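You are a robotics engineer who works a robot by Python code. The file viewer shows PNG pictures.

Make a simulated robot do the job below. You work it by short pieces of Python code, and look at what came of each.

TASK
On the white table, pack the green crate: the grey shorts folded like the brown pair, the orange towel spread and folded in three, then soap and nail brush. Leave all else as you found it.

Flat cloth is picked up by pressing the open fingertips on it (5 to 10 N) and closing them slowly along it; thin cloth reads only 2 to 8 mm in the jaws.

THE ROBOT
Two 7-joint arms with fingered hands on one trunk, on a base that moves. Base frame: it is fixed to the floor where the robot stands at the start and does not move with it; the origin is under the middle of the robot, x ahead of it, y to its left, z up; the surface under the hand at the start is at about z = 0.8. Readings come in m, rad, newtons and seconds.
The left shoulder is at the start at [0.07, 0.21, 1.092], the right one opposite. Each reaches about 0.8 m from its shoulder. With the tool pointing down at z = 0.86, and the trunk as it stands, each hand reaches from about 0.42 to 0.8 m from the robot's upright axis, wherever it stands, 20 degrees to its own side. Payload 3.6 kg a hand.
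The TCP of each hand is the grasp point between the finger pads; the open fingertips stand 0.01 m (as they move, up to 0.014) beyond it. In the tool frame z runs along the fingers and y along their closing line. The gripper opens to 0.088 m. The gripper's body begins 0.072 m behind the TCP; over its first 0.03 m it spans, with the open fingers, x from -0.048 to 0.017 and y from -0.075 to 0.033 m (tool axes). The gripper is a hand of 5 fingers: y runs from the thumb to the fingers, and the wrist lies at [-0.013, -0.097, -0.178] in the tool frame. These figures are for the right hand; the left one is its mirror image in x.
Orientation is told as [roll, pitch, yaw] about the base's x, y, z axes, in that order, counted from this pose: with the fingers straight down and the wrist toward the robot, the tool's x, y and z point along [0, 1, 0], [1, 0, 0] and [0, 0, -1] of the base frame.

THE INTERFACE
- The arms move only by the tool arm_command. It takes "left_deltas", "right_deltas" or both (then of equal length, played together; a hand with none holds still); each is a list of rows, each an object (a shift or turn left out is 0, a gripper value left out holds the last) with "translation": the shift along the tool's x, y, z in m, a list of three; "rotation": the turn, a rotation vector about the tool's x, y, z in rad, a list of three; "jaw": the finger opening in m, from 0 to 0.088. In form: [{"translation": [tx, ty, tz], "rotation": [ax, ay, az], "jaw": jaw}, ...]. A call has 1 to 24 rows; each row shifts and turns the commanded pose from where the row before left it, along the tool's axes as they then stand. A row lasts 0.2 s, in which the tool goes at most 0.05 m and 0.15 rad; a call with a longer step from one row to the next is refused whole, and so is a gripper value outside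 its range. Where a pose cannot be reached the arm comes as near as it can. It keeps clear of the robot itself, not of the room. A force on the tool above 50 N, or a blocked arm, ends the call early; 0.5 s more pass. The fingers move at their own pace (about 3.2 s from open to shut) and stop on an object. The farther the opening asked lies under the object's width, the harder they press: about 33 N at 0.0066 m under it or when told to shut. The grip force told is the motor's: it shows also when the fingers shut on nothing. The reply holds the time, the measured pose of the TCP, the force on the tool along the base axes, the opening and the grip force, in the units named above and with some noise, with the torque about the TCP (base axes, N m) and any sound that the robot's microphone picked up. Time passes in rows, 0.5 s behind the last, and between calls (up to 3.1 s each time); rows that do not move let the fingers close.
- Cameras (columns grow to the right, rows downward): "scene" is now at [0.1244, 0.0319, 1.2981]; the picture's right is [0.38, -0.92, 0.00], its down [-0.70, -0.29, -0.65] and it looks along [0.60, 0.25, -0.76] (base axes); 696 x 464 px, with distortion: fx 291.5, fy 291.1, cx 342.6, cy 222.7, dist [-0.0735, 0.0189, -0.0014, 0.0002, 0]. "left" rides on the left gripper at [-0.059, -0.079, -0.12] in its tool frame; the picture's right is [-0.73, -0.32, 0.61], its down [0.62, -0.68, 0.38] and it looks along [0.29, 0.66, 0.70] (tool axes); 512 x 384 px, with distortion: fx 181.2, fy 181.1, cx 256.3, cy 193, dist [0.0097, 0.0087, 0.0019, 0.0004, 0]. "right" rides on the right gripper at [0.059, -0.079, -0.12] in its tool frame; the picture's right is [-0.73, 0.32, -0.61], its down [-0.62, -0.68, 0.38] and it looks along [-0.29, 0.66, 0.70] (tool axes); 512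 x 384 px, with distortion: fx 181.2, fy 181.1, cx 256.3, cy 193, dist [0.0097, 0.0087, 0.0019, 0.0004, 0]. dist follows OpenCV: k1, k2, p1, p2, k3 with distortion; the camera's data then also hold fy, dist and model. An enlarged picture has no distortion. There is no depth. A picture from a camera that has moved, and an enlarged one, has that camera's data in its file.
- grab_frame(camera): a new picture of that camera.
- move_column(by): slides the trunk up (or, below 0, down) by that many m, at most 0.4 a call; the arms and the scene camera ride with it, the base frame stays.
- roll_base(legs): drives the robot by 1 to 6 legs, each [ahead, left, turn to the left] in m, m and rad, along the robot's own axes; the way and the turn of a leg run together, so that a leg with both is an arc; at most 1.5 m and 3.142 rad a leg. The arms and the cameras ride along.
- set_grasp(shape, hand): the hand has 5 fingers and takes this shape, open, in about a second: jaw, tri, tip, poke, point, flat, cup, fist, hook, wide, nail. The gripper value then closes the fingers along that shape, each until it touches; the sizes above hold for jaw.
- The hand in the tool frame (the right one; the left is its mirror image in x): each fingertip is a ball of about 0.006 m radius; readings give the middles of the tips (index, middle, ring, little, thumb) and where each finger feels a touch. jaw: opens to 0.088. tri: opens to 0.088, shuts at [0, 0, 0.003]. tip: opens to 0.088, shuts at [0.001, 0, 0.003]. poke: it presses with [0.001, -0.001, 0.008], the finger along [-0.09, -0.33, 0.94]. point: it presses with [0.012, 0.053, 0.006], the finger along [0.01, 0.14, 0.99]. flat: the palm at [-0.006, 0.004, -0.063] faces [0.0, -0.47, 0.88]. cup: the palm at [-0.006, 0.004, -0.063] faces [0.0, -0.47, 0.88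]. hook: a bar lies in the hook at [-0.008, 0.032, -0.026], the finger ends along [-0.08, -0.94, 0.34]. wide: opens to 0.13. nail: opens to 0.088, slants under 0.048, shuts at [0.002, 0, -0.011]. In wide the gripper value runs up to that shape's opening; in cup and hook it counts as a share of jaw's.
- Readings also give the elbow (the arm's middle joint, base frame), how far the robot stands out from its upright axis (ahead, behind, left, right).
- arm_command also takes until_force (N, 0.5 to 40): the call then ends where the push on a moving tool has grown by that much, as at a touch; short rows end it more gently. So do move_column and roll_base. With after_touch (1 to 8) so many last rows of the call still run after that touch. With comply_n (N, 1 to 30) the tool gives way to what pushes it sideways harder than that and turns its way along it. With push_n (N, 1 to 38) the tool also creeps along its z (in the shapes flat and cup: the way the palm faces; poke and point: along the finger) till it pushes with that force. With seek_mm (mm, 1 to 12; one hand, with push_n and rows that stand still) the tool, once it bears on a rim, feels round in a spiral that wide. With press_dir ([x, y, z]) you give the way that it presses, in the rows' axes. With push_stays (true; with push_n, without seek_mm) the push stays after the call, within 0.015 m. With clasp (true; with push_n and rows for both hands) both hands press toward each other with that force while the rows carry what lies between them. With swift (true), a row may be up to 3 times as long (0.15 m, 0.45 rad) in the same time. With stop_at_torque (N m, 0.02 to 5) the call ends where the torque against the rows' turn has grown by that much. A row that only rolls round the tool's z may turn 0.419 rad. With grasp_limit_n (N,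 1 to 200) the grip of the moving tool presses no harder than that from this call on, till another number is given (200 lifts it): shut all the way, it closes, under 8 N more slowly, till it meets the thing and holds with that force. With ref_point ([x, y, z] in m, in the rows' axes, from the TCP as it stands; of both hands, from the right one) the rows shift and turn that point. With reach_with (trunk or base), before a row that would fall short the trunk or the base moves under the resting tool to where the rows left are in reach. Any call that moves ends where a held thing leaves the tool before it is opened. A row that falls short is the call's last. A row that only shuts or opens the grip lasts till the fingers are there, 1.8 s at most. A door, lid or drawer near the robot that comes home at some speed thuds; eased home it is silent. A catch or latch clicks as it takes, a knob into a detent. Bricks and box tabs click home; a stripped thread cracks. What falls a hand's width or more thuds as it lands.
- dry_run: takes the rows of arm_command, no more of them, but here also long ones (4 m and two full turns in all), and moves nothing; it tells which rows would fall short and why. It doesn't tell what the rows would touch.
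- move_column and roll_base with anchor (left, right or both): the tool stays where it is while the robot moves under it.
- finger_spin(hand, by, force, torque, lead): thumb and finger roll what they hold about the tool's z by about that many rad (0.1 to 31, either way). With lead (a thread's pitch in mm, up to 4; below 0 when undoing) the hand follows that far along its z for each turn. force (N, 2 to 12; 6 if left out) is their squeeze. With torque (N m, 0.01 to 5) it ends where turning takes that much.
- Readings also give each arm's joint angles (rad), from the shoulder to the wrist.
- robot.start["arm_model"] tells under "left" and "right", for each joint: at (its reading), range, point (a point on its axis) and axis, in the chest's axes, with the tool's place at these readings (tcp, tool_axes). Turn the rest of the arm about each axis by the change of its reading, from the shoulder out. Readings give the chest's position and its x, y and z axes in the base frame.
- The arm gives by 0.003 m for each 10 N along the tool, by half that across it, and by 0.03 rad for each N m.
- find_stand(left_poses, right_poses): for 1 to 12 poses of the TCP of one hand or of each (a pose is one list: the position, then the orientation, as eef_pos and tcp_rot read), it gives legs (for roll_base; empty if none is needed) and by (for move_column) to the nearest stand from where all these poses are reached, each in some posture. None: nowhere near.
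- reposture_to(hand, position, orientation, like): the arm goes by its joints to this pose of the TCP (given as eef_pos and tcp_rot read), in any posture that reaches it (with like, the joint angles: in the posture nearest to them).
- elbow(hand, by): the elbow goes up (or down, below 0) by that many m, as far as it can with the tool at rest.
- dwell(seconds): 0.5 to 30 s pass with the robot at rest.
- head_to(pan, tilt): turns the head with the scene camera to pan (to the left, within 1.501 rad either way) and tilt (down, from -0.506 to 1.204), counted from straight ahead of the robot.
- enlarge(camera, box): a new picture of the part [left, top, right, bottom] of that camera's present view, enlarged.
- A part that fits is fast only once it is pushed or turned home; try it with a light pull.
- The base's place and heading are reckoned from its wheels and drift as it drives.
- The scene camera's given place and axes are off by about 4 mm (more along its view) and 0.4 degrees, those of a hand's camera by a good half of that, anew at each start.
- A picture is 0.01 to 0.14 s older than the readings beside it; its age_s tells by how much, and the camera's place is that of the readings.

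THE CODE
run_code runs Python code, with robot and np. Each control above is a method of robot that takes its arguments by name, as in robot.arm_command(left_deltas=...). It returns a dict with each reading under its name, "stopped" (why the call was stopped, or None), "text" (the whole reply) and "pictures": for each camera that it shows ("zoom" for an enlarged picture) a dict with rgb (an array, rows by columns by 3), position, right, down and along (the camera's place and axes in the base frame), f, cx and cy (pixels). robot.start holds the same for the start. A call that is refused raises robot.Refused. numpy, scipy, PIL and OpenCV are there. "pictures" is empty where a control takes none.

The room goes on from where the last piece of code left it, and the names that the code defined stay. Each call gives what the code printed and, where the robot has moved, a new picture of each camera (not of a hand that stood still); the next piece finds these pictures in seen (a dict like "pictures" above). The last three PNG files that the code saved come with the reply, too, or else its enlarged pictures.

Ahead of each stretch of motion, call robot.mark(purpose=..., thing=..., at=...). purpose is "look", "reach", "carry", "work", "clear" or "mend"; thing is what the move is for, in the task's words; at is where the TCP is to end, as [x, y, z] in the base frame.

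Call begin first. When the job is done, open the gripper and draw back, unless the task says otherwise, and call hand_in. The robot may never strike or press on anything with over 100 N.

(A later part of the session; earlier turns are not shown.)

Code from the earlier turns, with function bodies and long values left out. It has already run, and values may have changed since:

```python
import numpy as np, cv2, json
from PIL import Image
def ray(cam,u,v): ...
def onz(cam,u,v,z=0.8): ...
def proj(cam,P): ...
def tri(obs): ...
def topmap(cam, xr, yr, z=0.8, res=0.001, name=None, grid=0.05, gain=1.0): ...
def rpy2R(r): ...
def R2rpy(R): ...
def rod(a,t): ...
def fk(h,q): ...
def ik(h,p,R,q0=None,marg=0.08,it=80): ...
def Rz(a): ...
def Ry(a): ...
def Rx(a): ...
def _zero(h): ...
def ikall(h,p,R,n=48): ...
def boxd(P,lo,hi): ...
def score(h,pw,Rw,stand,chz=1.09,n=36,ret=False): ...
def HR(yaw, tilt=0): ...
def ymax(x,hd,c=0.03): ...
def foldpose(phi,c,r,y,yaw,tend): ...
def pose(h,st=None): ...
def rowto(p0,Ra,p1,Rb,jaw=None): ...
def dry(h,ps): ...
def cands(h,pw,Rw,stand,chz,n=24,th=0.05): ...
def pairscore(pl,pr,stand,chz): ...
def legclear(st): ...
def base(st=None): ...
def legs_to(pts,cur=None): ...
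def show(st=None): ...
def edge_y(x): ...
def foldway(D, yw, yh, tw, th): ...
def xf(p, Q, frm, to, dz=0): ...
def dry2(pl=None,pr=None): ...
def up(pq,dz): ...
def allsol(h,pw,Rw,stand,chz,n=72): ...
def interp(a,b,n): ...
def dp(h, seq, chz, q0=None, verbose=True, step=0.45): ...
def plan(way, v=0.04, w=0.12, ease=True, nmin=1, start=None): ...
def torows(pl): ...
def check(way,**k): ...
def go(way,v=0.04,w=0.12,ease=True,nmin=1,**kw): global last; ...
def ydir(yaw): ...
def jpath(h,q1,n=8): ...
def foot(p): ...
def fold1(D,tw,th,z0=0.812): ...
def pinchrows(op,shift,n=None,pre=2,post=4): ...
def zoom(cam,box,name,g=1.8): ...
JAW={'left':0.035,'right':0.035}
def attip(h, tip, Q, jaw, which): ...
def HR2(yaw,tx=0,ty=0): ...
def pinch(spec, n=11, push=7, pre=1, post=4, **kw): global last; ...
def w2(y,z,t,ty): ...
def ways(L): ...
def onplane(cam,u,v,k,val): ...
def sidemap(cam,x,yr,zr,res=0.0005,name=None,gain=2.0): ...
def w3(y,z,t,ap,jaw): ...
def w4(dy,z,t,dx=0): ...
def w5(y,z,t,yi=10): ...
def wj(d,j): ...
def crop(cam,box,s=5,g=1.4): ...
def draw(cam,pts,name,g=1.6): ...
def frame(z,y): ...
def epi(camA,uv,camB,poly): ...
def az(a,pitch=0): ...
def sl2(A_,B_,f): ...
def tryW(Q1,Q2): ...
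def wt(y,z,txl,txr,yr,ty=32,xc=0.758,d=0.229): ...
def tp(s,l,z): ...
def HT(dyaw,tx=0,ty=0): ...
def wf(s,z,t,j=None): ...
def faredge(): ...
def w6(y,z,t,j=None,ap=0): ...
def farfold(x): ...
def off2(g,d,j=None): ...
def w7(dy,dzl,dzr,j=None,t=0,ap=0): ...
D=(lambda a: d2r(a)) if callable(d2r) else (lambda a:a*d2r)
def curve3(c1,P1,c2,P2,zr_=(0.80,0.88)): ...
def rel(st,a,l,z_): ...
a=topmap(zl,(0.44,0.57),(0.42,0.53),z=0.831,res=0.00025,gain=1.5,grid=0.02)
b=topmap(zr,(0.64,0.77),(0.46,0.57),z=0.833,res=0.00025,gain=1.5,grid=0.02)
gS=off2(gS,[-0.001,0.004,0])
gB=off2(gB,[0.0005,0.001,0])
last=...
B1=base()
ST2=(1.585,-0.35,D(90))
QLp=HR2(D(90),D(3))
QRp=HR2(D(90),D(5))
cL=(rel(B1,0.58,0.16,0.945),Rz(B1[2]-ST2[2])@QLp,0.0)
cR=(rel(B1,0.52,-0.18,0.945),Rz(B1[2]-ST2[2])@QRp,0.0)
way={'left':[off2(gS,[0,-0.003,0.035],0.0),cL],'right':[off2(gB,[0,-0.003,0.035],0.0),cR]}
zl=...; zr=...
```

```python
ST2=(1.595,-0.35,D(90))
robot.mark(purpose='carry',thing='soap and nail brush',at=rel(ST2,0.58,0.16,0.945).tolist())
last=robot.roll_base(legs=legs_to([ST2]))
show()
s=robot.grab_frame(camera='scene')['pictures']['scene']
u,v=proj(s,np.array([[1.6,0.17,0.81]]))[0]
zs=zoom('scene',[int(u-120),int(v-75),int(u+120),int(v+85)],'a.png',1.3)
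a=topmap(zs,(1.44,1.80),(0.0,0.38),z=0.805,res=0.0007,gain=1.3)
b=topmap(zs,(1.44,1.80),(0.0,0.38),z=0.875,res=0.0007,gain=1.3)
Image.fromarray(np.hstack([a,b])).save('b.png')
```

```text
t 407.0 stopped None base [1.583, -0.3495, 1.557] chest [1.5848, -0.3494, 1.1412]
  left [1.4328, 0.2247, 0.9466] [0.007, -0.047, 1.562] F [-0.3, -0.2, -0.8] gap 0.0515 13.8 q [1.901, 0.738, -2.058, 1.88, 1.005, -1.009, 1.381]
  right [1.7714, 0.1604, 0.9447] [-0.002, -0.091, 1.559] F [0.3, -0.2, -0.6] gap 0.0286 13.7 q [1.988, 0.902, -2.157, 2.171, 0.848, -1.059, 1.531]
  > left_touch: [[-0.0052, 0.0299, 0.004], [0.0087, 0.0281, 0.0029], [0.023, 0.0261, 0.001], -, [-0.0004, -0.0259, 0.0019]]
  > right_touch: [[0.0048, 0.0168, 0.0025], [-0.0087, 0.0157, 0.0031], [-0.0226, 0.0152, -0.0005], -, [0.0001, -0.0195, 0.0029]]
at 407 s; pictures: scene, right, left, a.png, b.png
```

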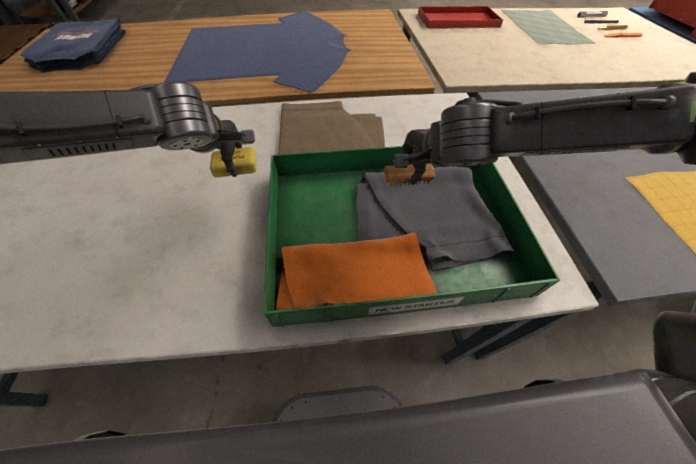

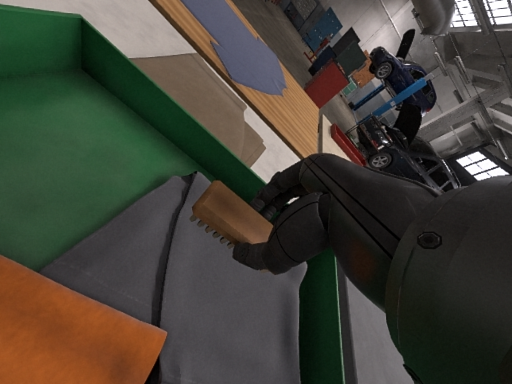

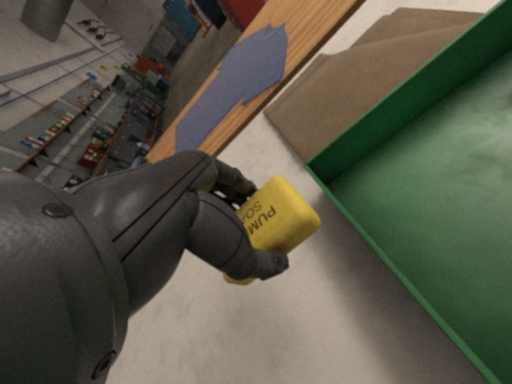

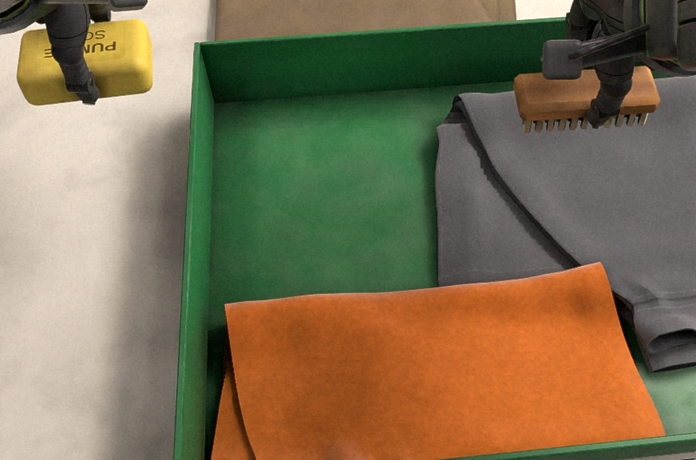

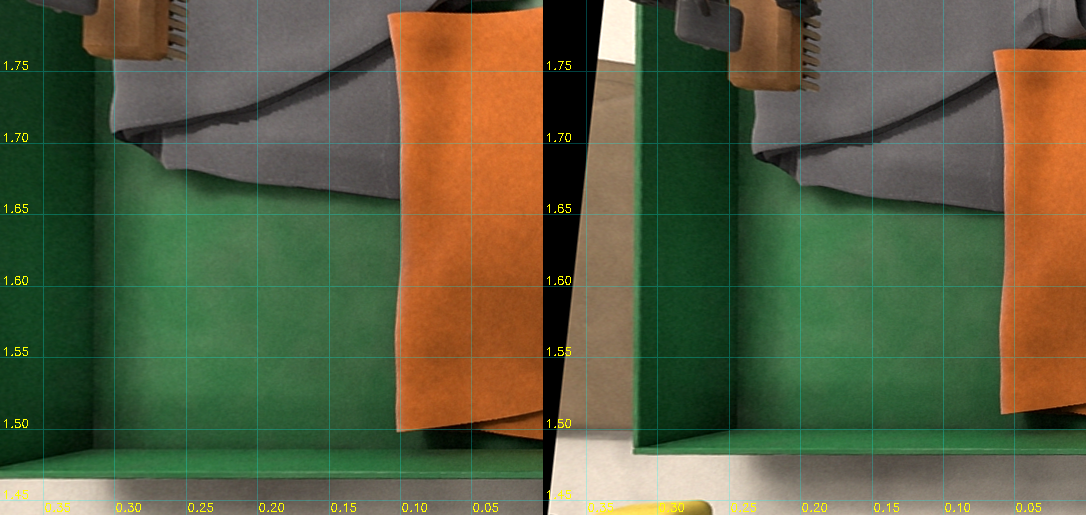

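```python
pS=(np.array([1.580,0.24,0.833]),QLp,0.0)
way={'left':[off2(pS,[-0.035,0,0.10]),off2(pS,[0,0,0.05]),pS]}
if check(way,v=0.03):
    robot.mark(purpose='carry',thing='soap',at=[1.58,0.24,0.823])
    go(way,v=0.028)
    print(last['left_wrist_force'],last['left_eef_pos'])
    go({'left':[off2(pS,[0,0,-0.014])]},v=0.003,ease=False,until_force=3)
    show()
    zl=zoom('left',[180,120,380,330],'a.png',1.8)
    zr=zoom('right',[0,40,200,240],'b.png',1.6)
```

```text
9 rows: every row is in reach
[-0.6, -0.7, -0.4] [1.5798, 0.2409, 0.8327]
STOPPED stopped in row 5 (left hand): the force on the tool changed by as much as was asked; the commanded pose now lies on the row's line, as far along as the tool got
t 411.9 stopped stopped in row 5 (left hand): the force on the tool changed by as much as was asked; the commanded pose now lies on the row's line, as far along as the tool got base [1.5831, -0.3496, 1.557] chest [1.5853, -0.3493, 1.1413]
  left [1.5796, 0.2406, 0.8244] [0.0, -0.052, 1.571] F [-0.1, -0.9, 1.0] gap 0.0513 14.3 q [1.585, 0.244, -2.059, 1.506, 0.81, -1.011, 1.679]
  right [1.7718, 0.1605, 0.9445] [-0.002, -0.091, 1.559] F [0.1, -0.3, -0.9] gap 0.0281 13.9 q [1.988, 0.901, -2.157, 2.171, 0.848, -1.059, 1.531]
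  > left_touch: [[-0.0053, 0.0291, 0.0042], [0.0089, 0.0287, 0.0029], [0.0231, 0.0268, -0.0003], -, [-0.0008, -0.0258, 0.0013]]
  > right_touch: [[0.0054, 0.017, 0.0033], [-0.0095, 0.0161, 0.003], [-0.0233, 0.0163, -0.0007], -, [-0.0003, -0.0202, 0.0036]]
  > left joints allow a turn about the tool's z of: [0.698, -1.222]
  > stopped in row 5 (left hand): the force on the tool changed by as much as was asked; the commanded pose now lies on the row's line, as far along as the tool got
at 412 s; pictures: scene, left, a.png, b.png
```

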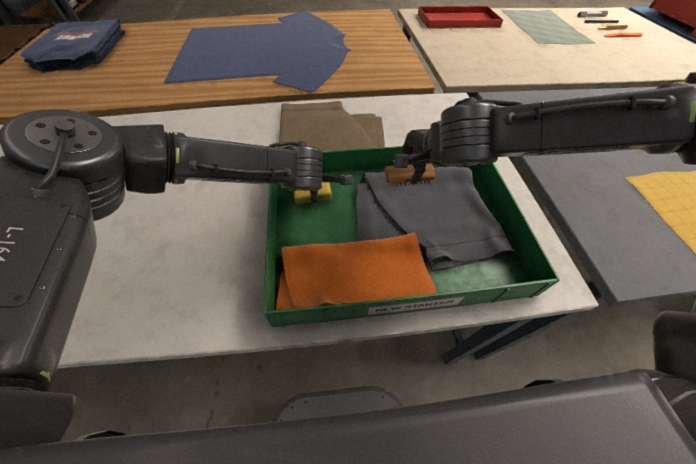

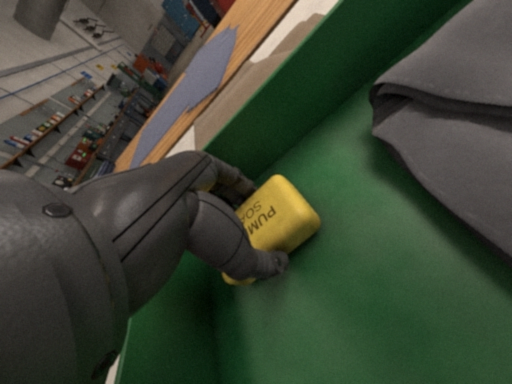

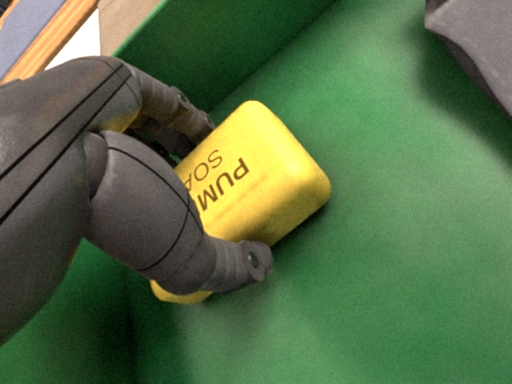

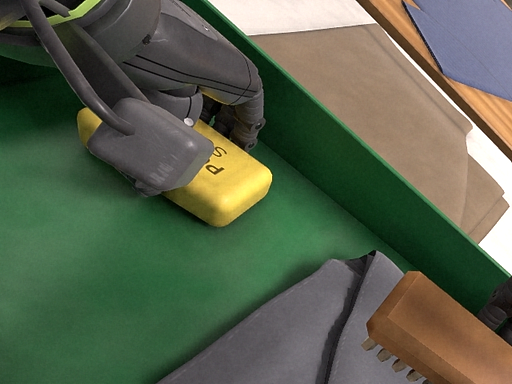

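```python
robot.mark(purpose='clear',thing='soap',at=[1.38,0.14,0.99])
last=robot.arm_command(left_deltas=[{'jaw':0.074}]);JAW['left']=0.074
print(last['left_finger_gap'],last['left_wrist_force'],[l for l in last['text'].split('\n') if 'touch' in l])
pl=pose('left')[0];pr=pose('right')[0]
pB=(np.array([1.577,0.157,0.839]),QRp,0.0)
if last['left_finger_gap']>0.066:
    way1={'left':[(pl+[0,0,0.045],QLp,0.074),(pl+[-0.02,-0.01,0.10],QLp,0.074)]}
    way={'left':way1['left']+[(np.array([1.47,0.19,0.965]),QLp,0.074),(np.array([1.38,0.14,0.99]),QLp,0.074),(np.array([1.37,0.135,0.992]),QLp,0.074),(np.array([1.37,0.135,0.992]),QLp,0.074)],
         'right':[(pr,QRp,0.0),(pr+[-0.005,0,0],QRp,0.0),(np.array([1.70,0.159,0.935]),QRp,0.0),(np.array([1.605,0.157,0.905]),QRp,0.0),off2(pB,[0,0,0.03]),pB]}
    if check(way,v=0.03):
        robot.mark(purpose='carry',thing='nail brush',at=[1.577,0.157,0.83])
        go(way,v=0.028)
        print(last['right_wrist_force'],last['right_eef_pos'])
        if not last['stopped']:
            go({'right':[off2(pB,[0,0,-0.014])]},v=0.003,ease=False,until_force=3)
show()
zr=zoom('right',[130,100,330,330],'b.png',1.8)
```

```text
0.076 [-0.1, -0.8, 0.8] ['right_touch: [[0.0056, 0.0177, 0.0034], [-0.0086, 0.0156, 0.0026], [-0.0233, 0.0155, 0.0003], -, [0.0005, -0.0193, 0.0028]]']
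15 rows: every row is in reach
[0.4, 0.0, -0.8] [1.5755, 0.1586, 0.8384]
STOPPED stopped in row 5 (right hand): the force on the tool changed by as much as was asked; the commanded pose now lies on the row's line, as far along as the tool got
right off by 0.0063
t 419.8 stopped stopped in row 5 (right hand): the force on the tool changed by as much as was asked; the commanded pose now lies on the row's line, as far along as the tool got base [1.5831, -0.3496, 1.557] chest [1.5832, -0.3496, 1.1403]
  left [1.3702, 0.1349, 0.9909] [-0.003, -0.051, 1.571] F [-0.1, -0.2, 0.6] gap 0.0751 0.1 q [2.08, 1.103, -2.059, 2.262, 1.045, -1.147, 1.307]
  right [1.5764, 0.1572, 0.8313] [-0.003, -0.082, 1.576] F [0.2, -0.2, -0.2] gap 0.0284 13.8 q [1.63, 0.232, -2.089, 1.829, 0.702, -1.215, 1.93]
  > right_touch: [[0.0051, 0.0174, 0.0025], [-0.009, 0.0161, 0.0029], [-0.023, 0.0162, 0.0004], -, [0.0, -0.0197, 0.0029]]
  > right joints allow a turn about the tool's z of: [1.571, -1.222]
  > stopped in row 5 (right hand): the force on the tool changed by as much as was asked; the commanded pose now lies on the row's line, as far along as the tool got
at 420 s; pictures: scene, right, left, b.png
```

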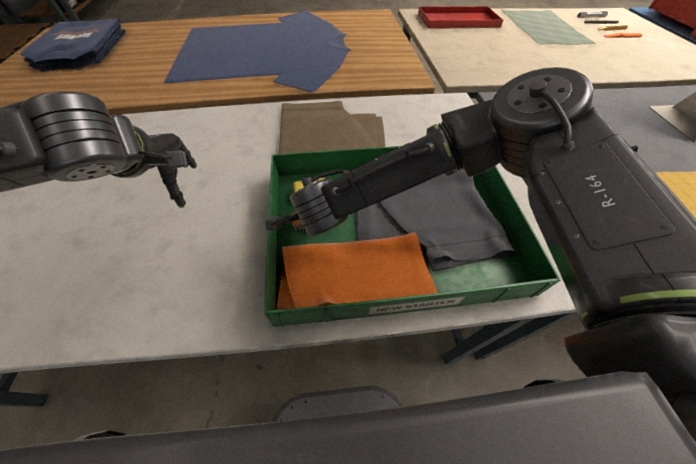

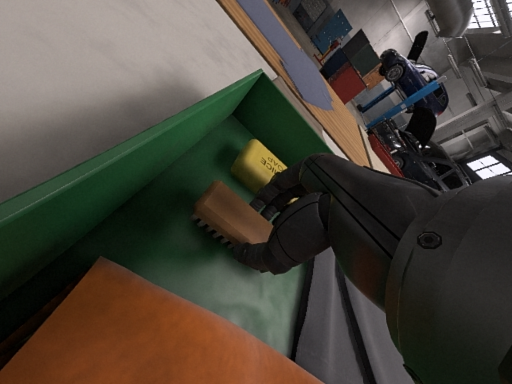

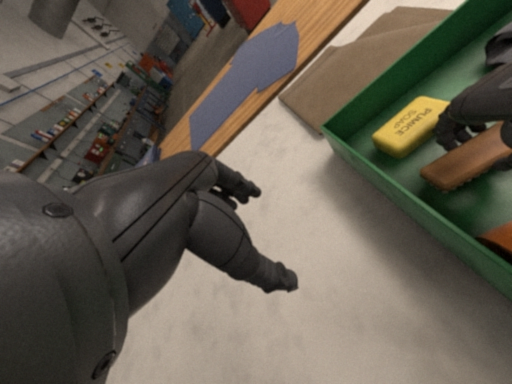

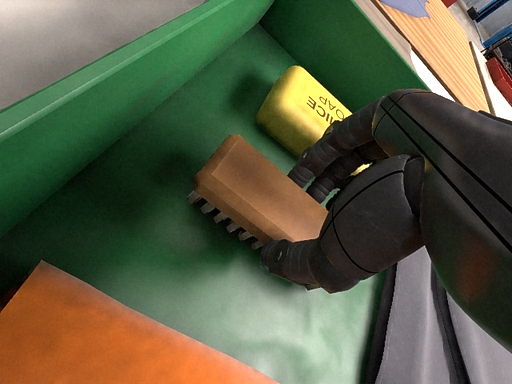

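```python
robot.mark(purpose='clear',thing='nail brush',at=[1.82,0.10,1.03])
last=robot.arm_command(right_deltas=[{'jaw':0.054}]);JAW['right']=0.054
print(last['right_finger_gap'],[l for l in last['text'].split('\n') if 'touch' in l])
pr=pose('right')[0]
way={'right':[(pr+[0,0,0.045],QRp,0.054),(pr+[0.03,-0.005,0.11],QRp,0.06),(np.array([1.84,0.10,1.04]),QRp,0.08)]}
if last['right_finger_gap']>0.046 and check(way,v=0.03):
    go(way,v=0.03)
show()
s=robot.grab_frame(camera='scene')['pictures']['scene']
zs=zoom('scene',[240,95,580,335],'a.png',1.3)
topmap(zs,(1.44,2.05),(-0.1,0.68),z=0.815,res=0.001,gain=1.3,name='b.png');
zr=zoom('right',[0,60,400,384],'c.png',1.6)
```

```text
0.0538 []
14 rows: every row is in reach
t 425.2 stopped None base [1.5831, -0.3496, 1.557] chest [1.5845, -0.3504, 1.1396]
  left [1.3712, 0.1348, 0.9913] [-0.002, -0.052, 1.571] F [0.3, -0.5, 0.1] gap 0.0751 0.0 q [2.08, 1.101, -2.059, 2.258, 1.049, -1.147, 1.306]
  right [1.8413, 0.0989, 1.0386] [0.005, -0.087, 1.566] F [0.5, -0.7, -0.2] gap 0.0797 0.0 q [2.297, 1.29, -2.093, 2.351, 1.182, -1.197, 1.133]
  > right joints allow a turn about the tool's z of: [1.222, -2.094]
at 425 s; pictures: scene, right, a.png, b.png, c.png
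```

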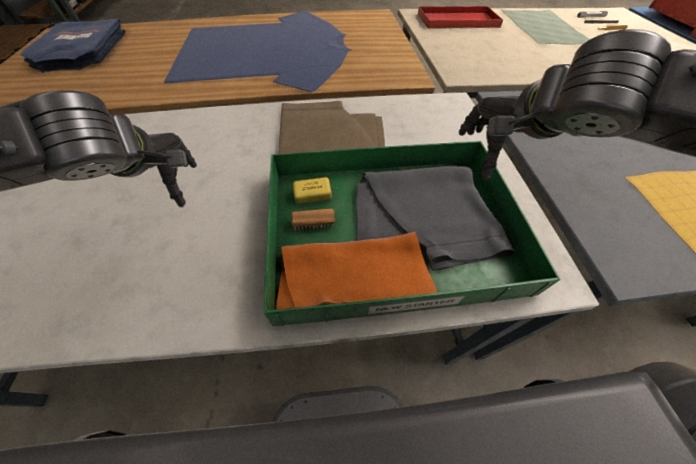

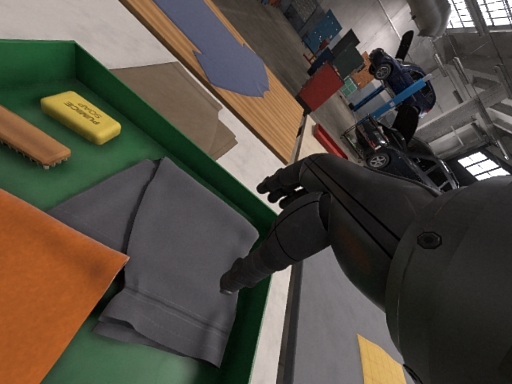

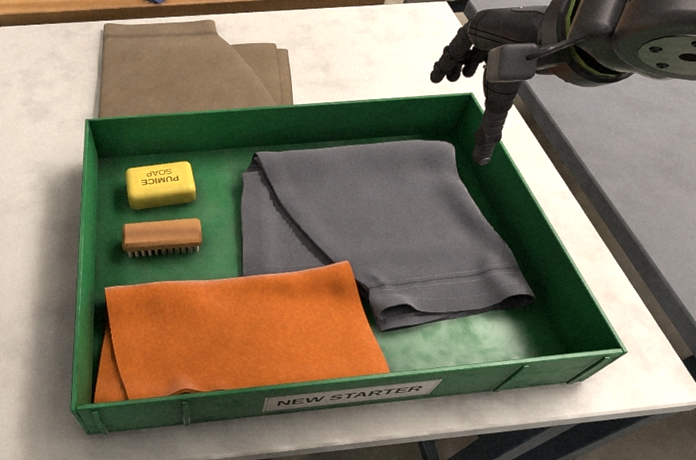

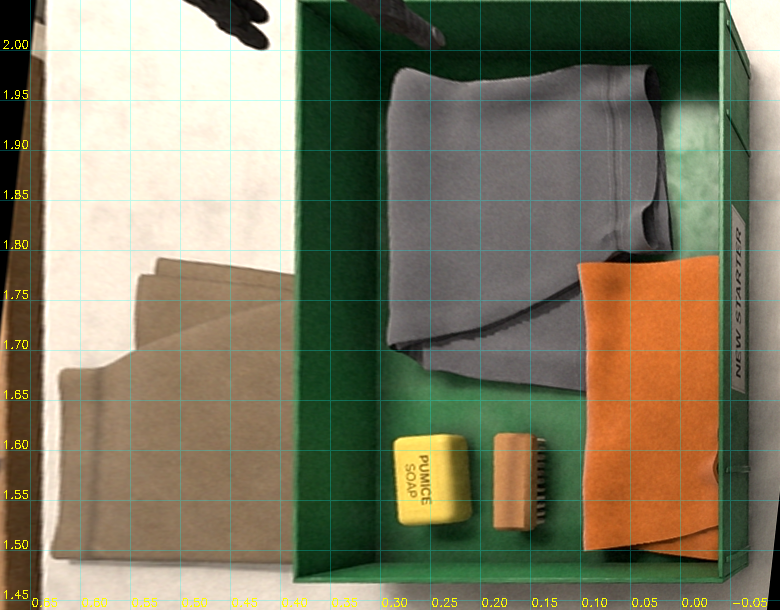

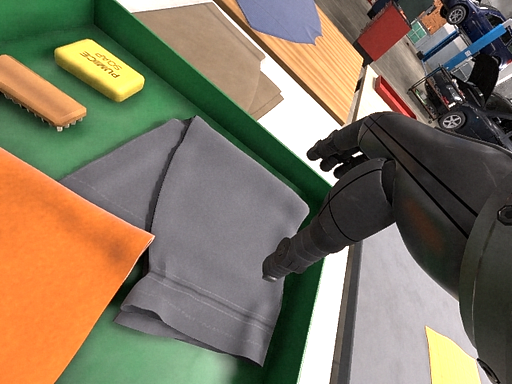

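Request:
hand_in()

```text
Handed in.
```

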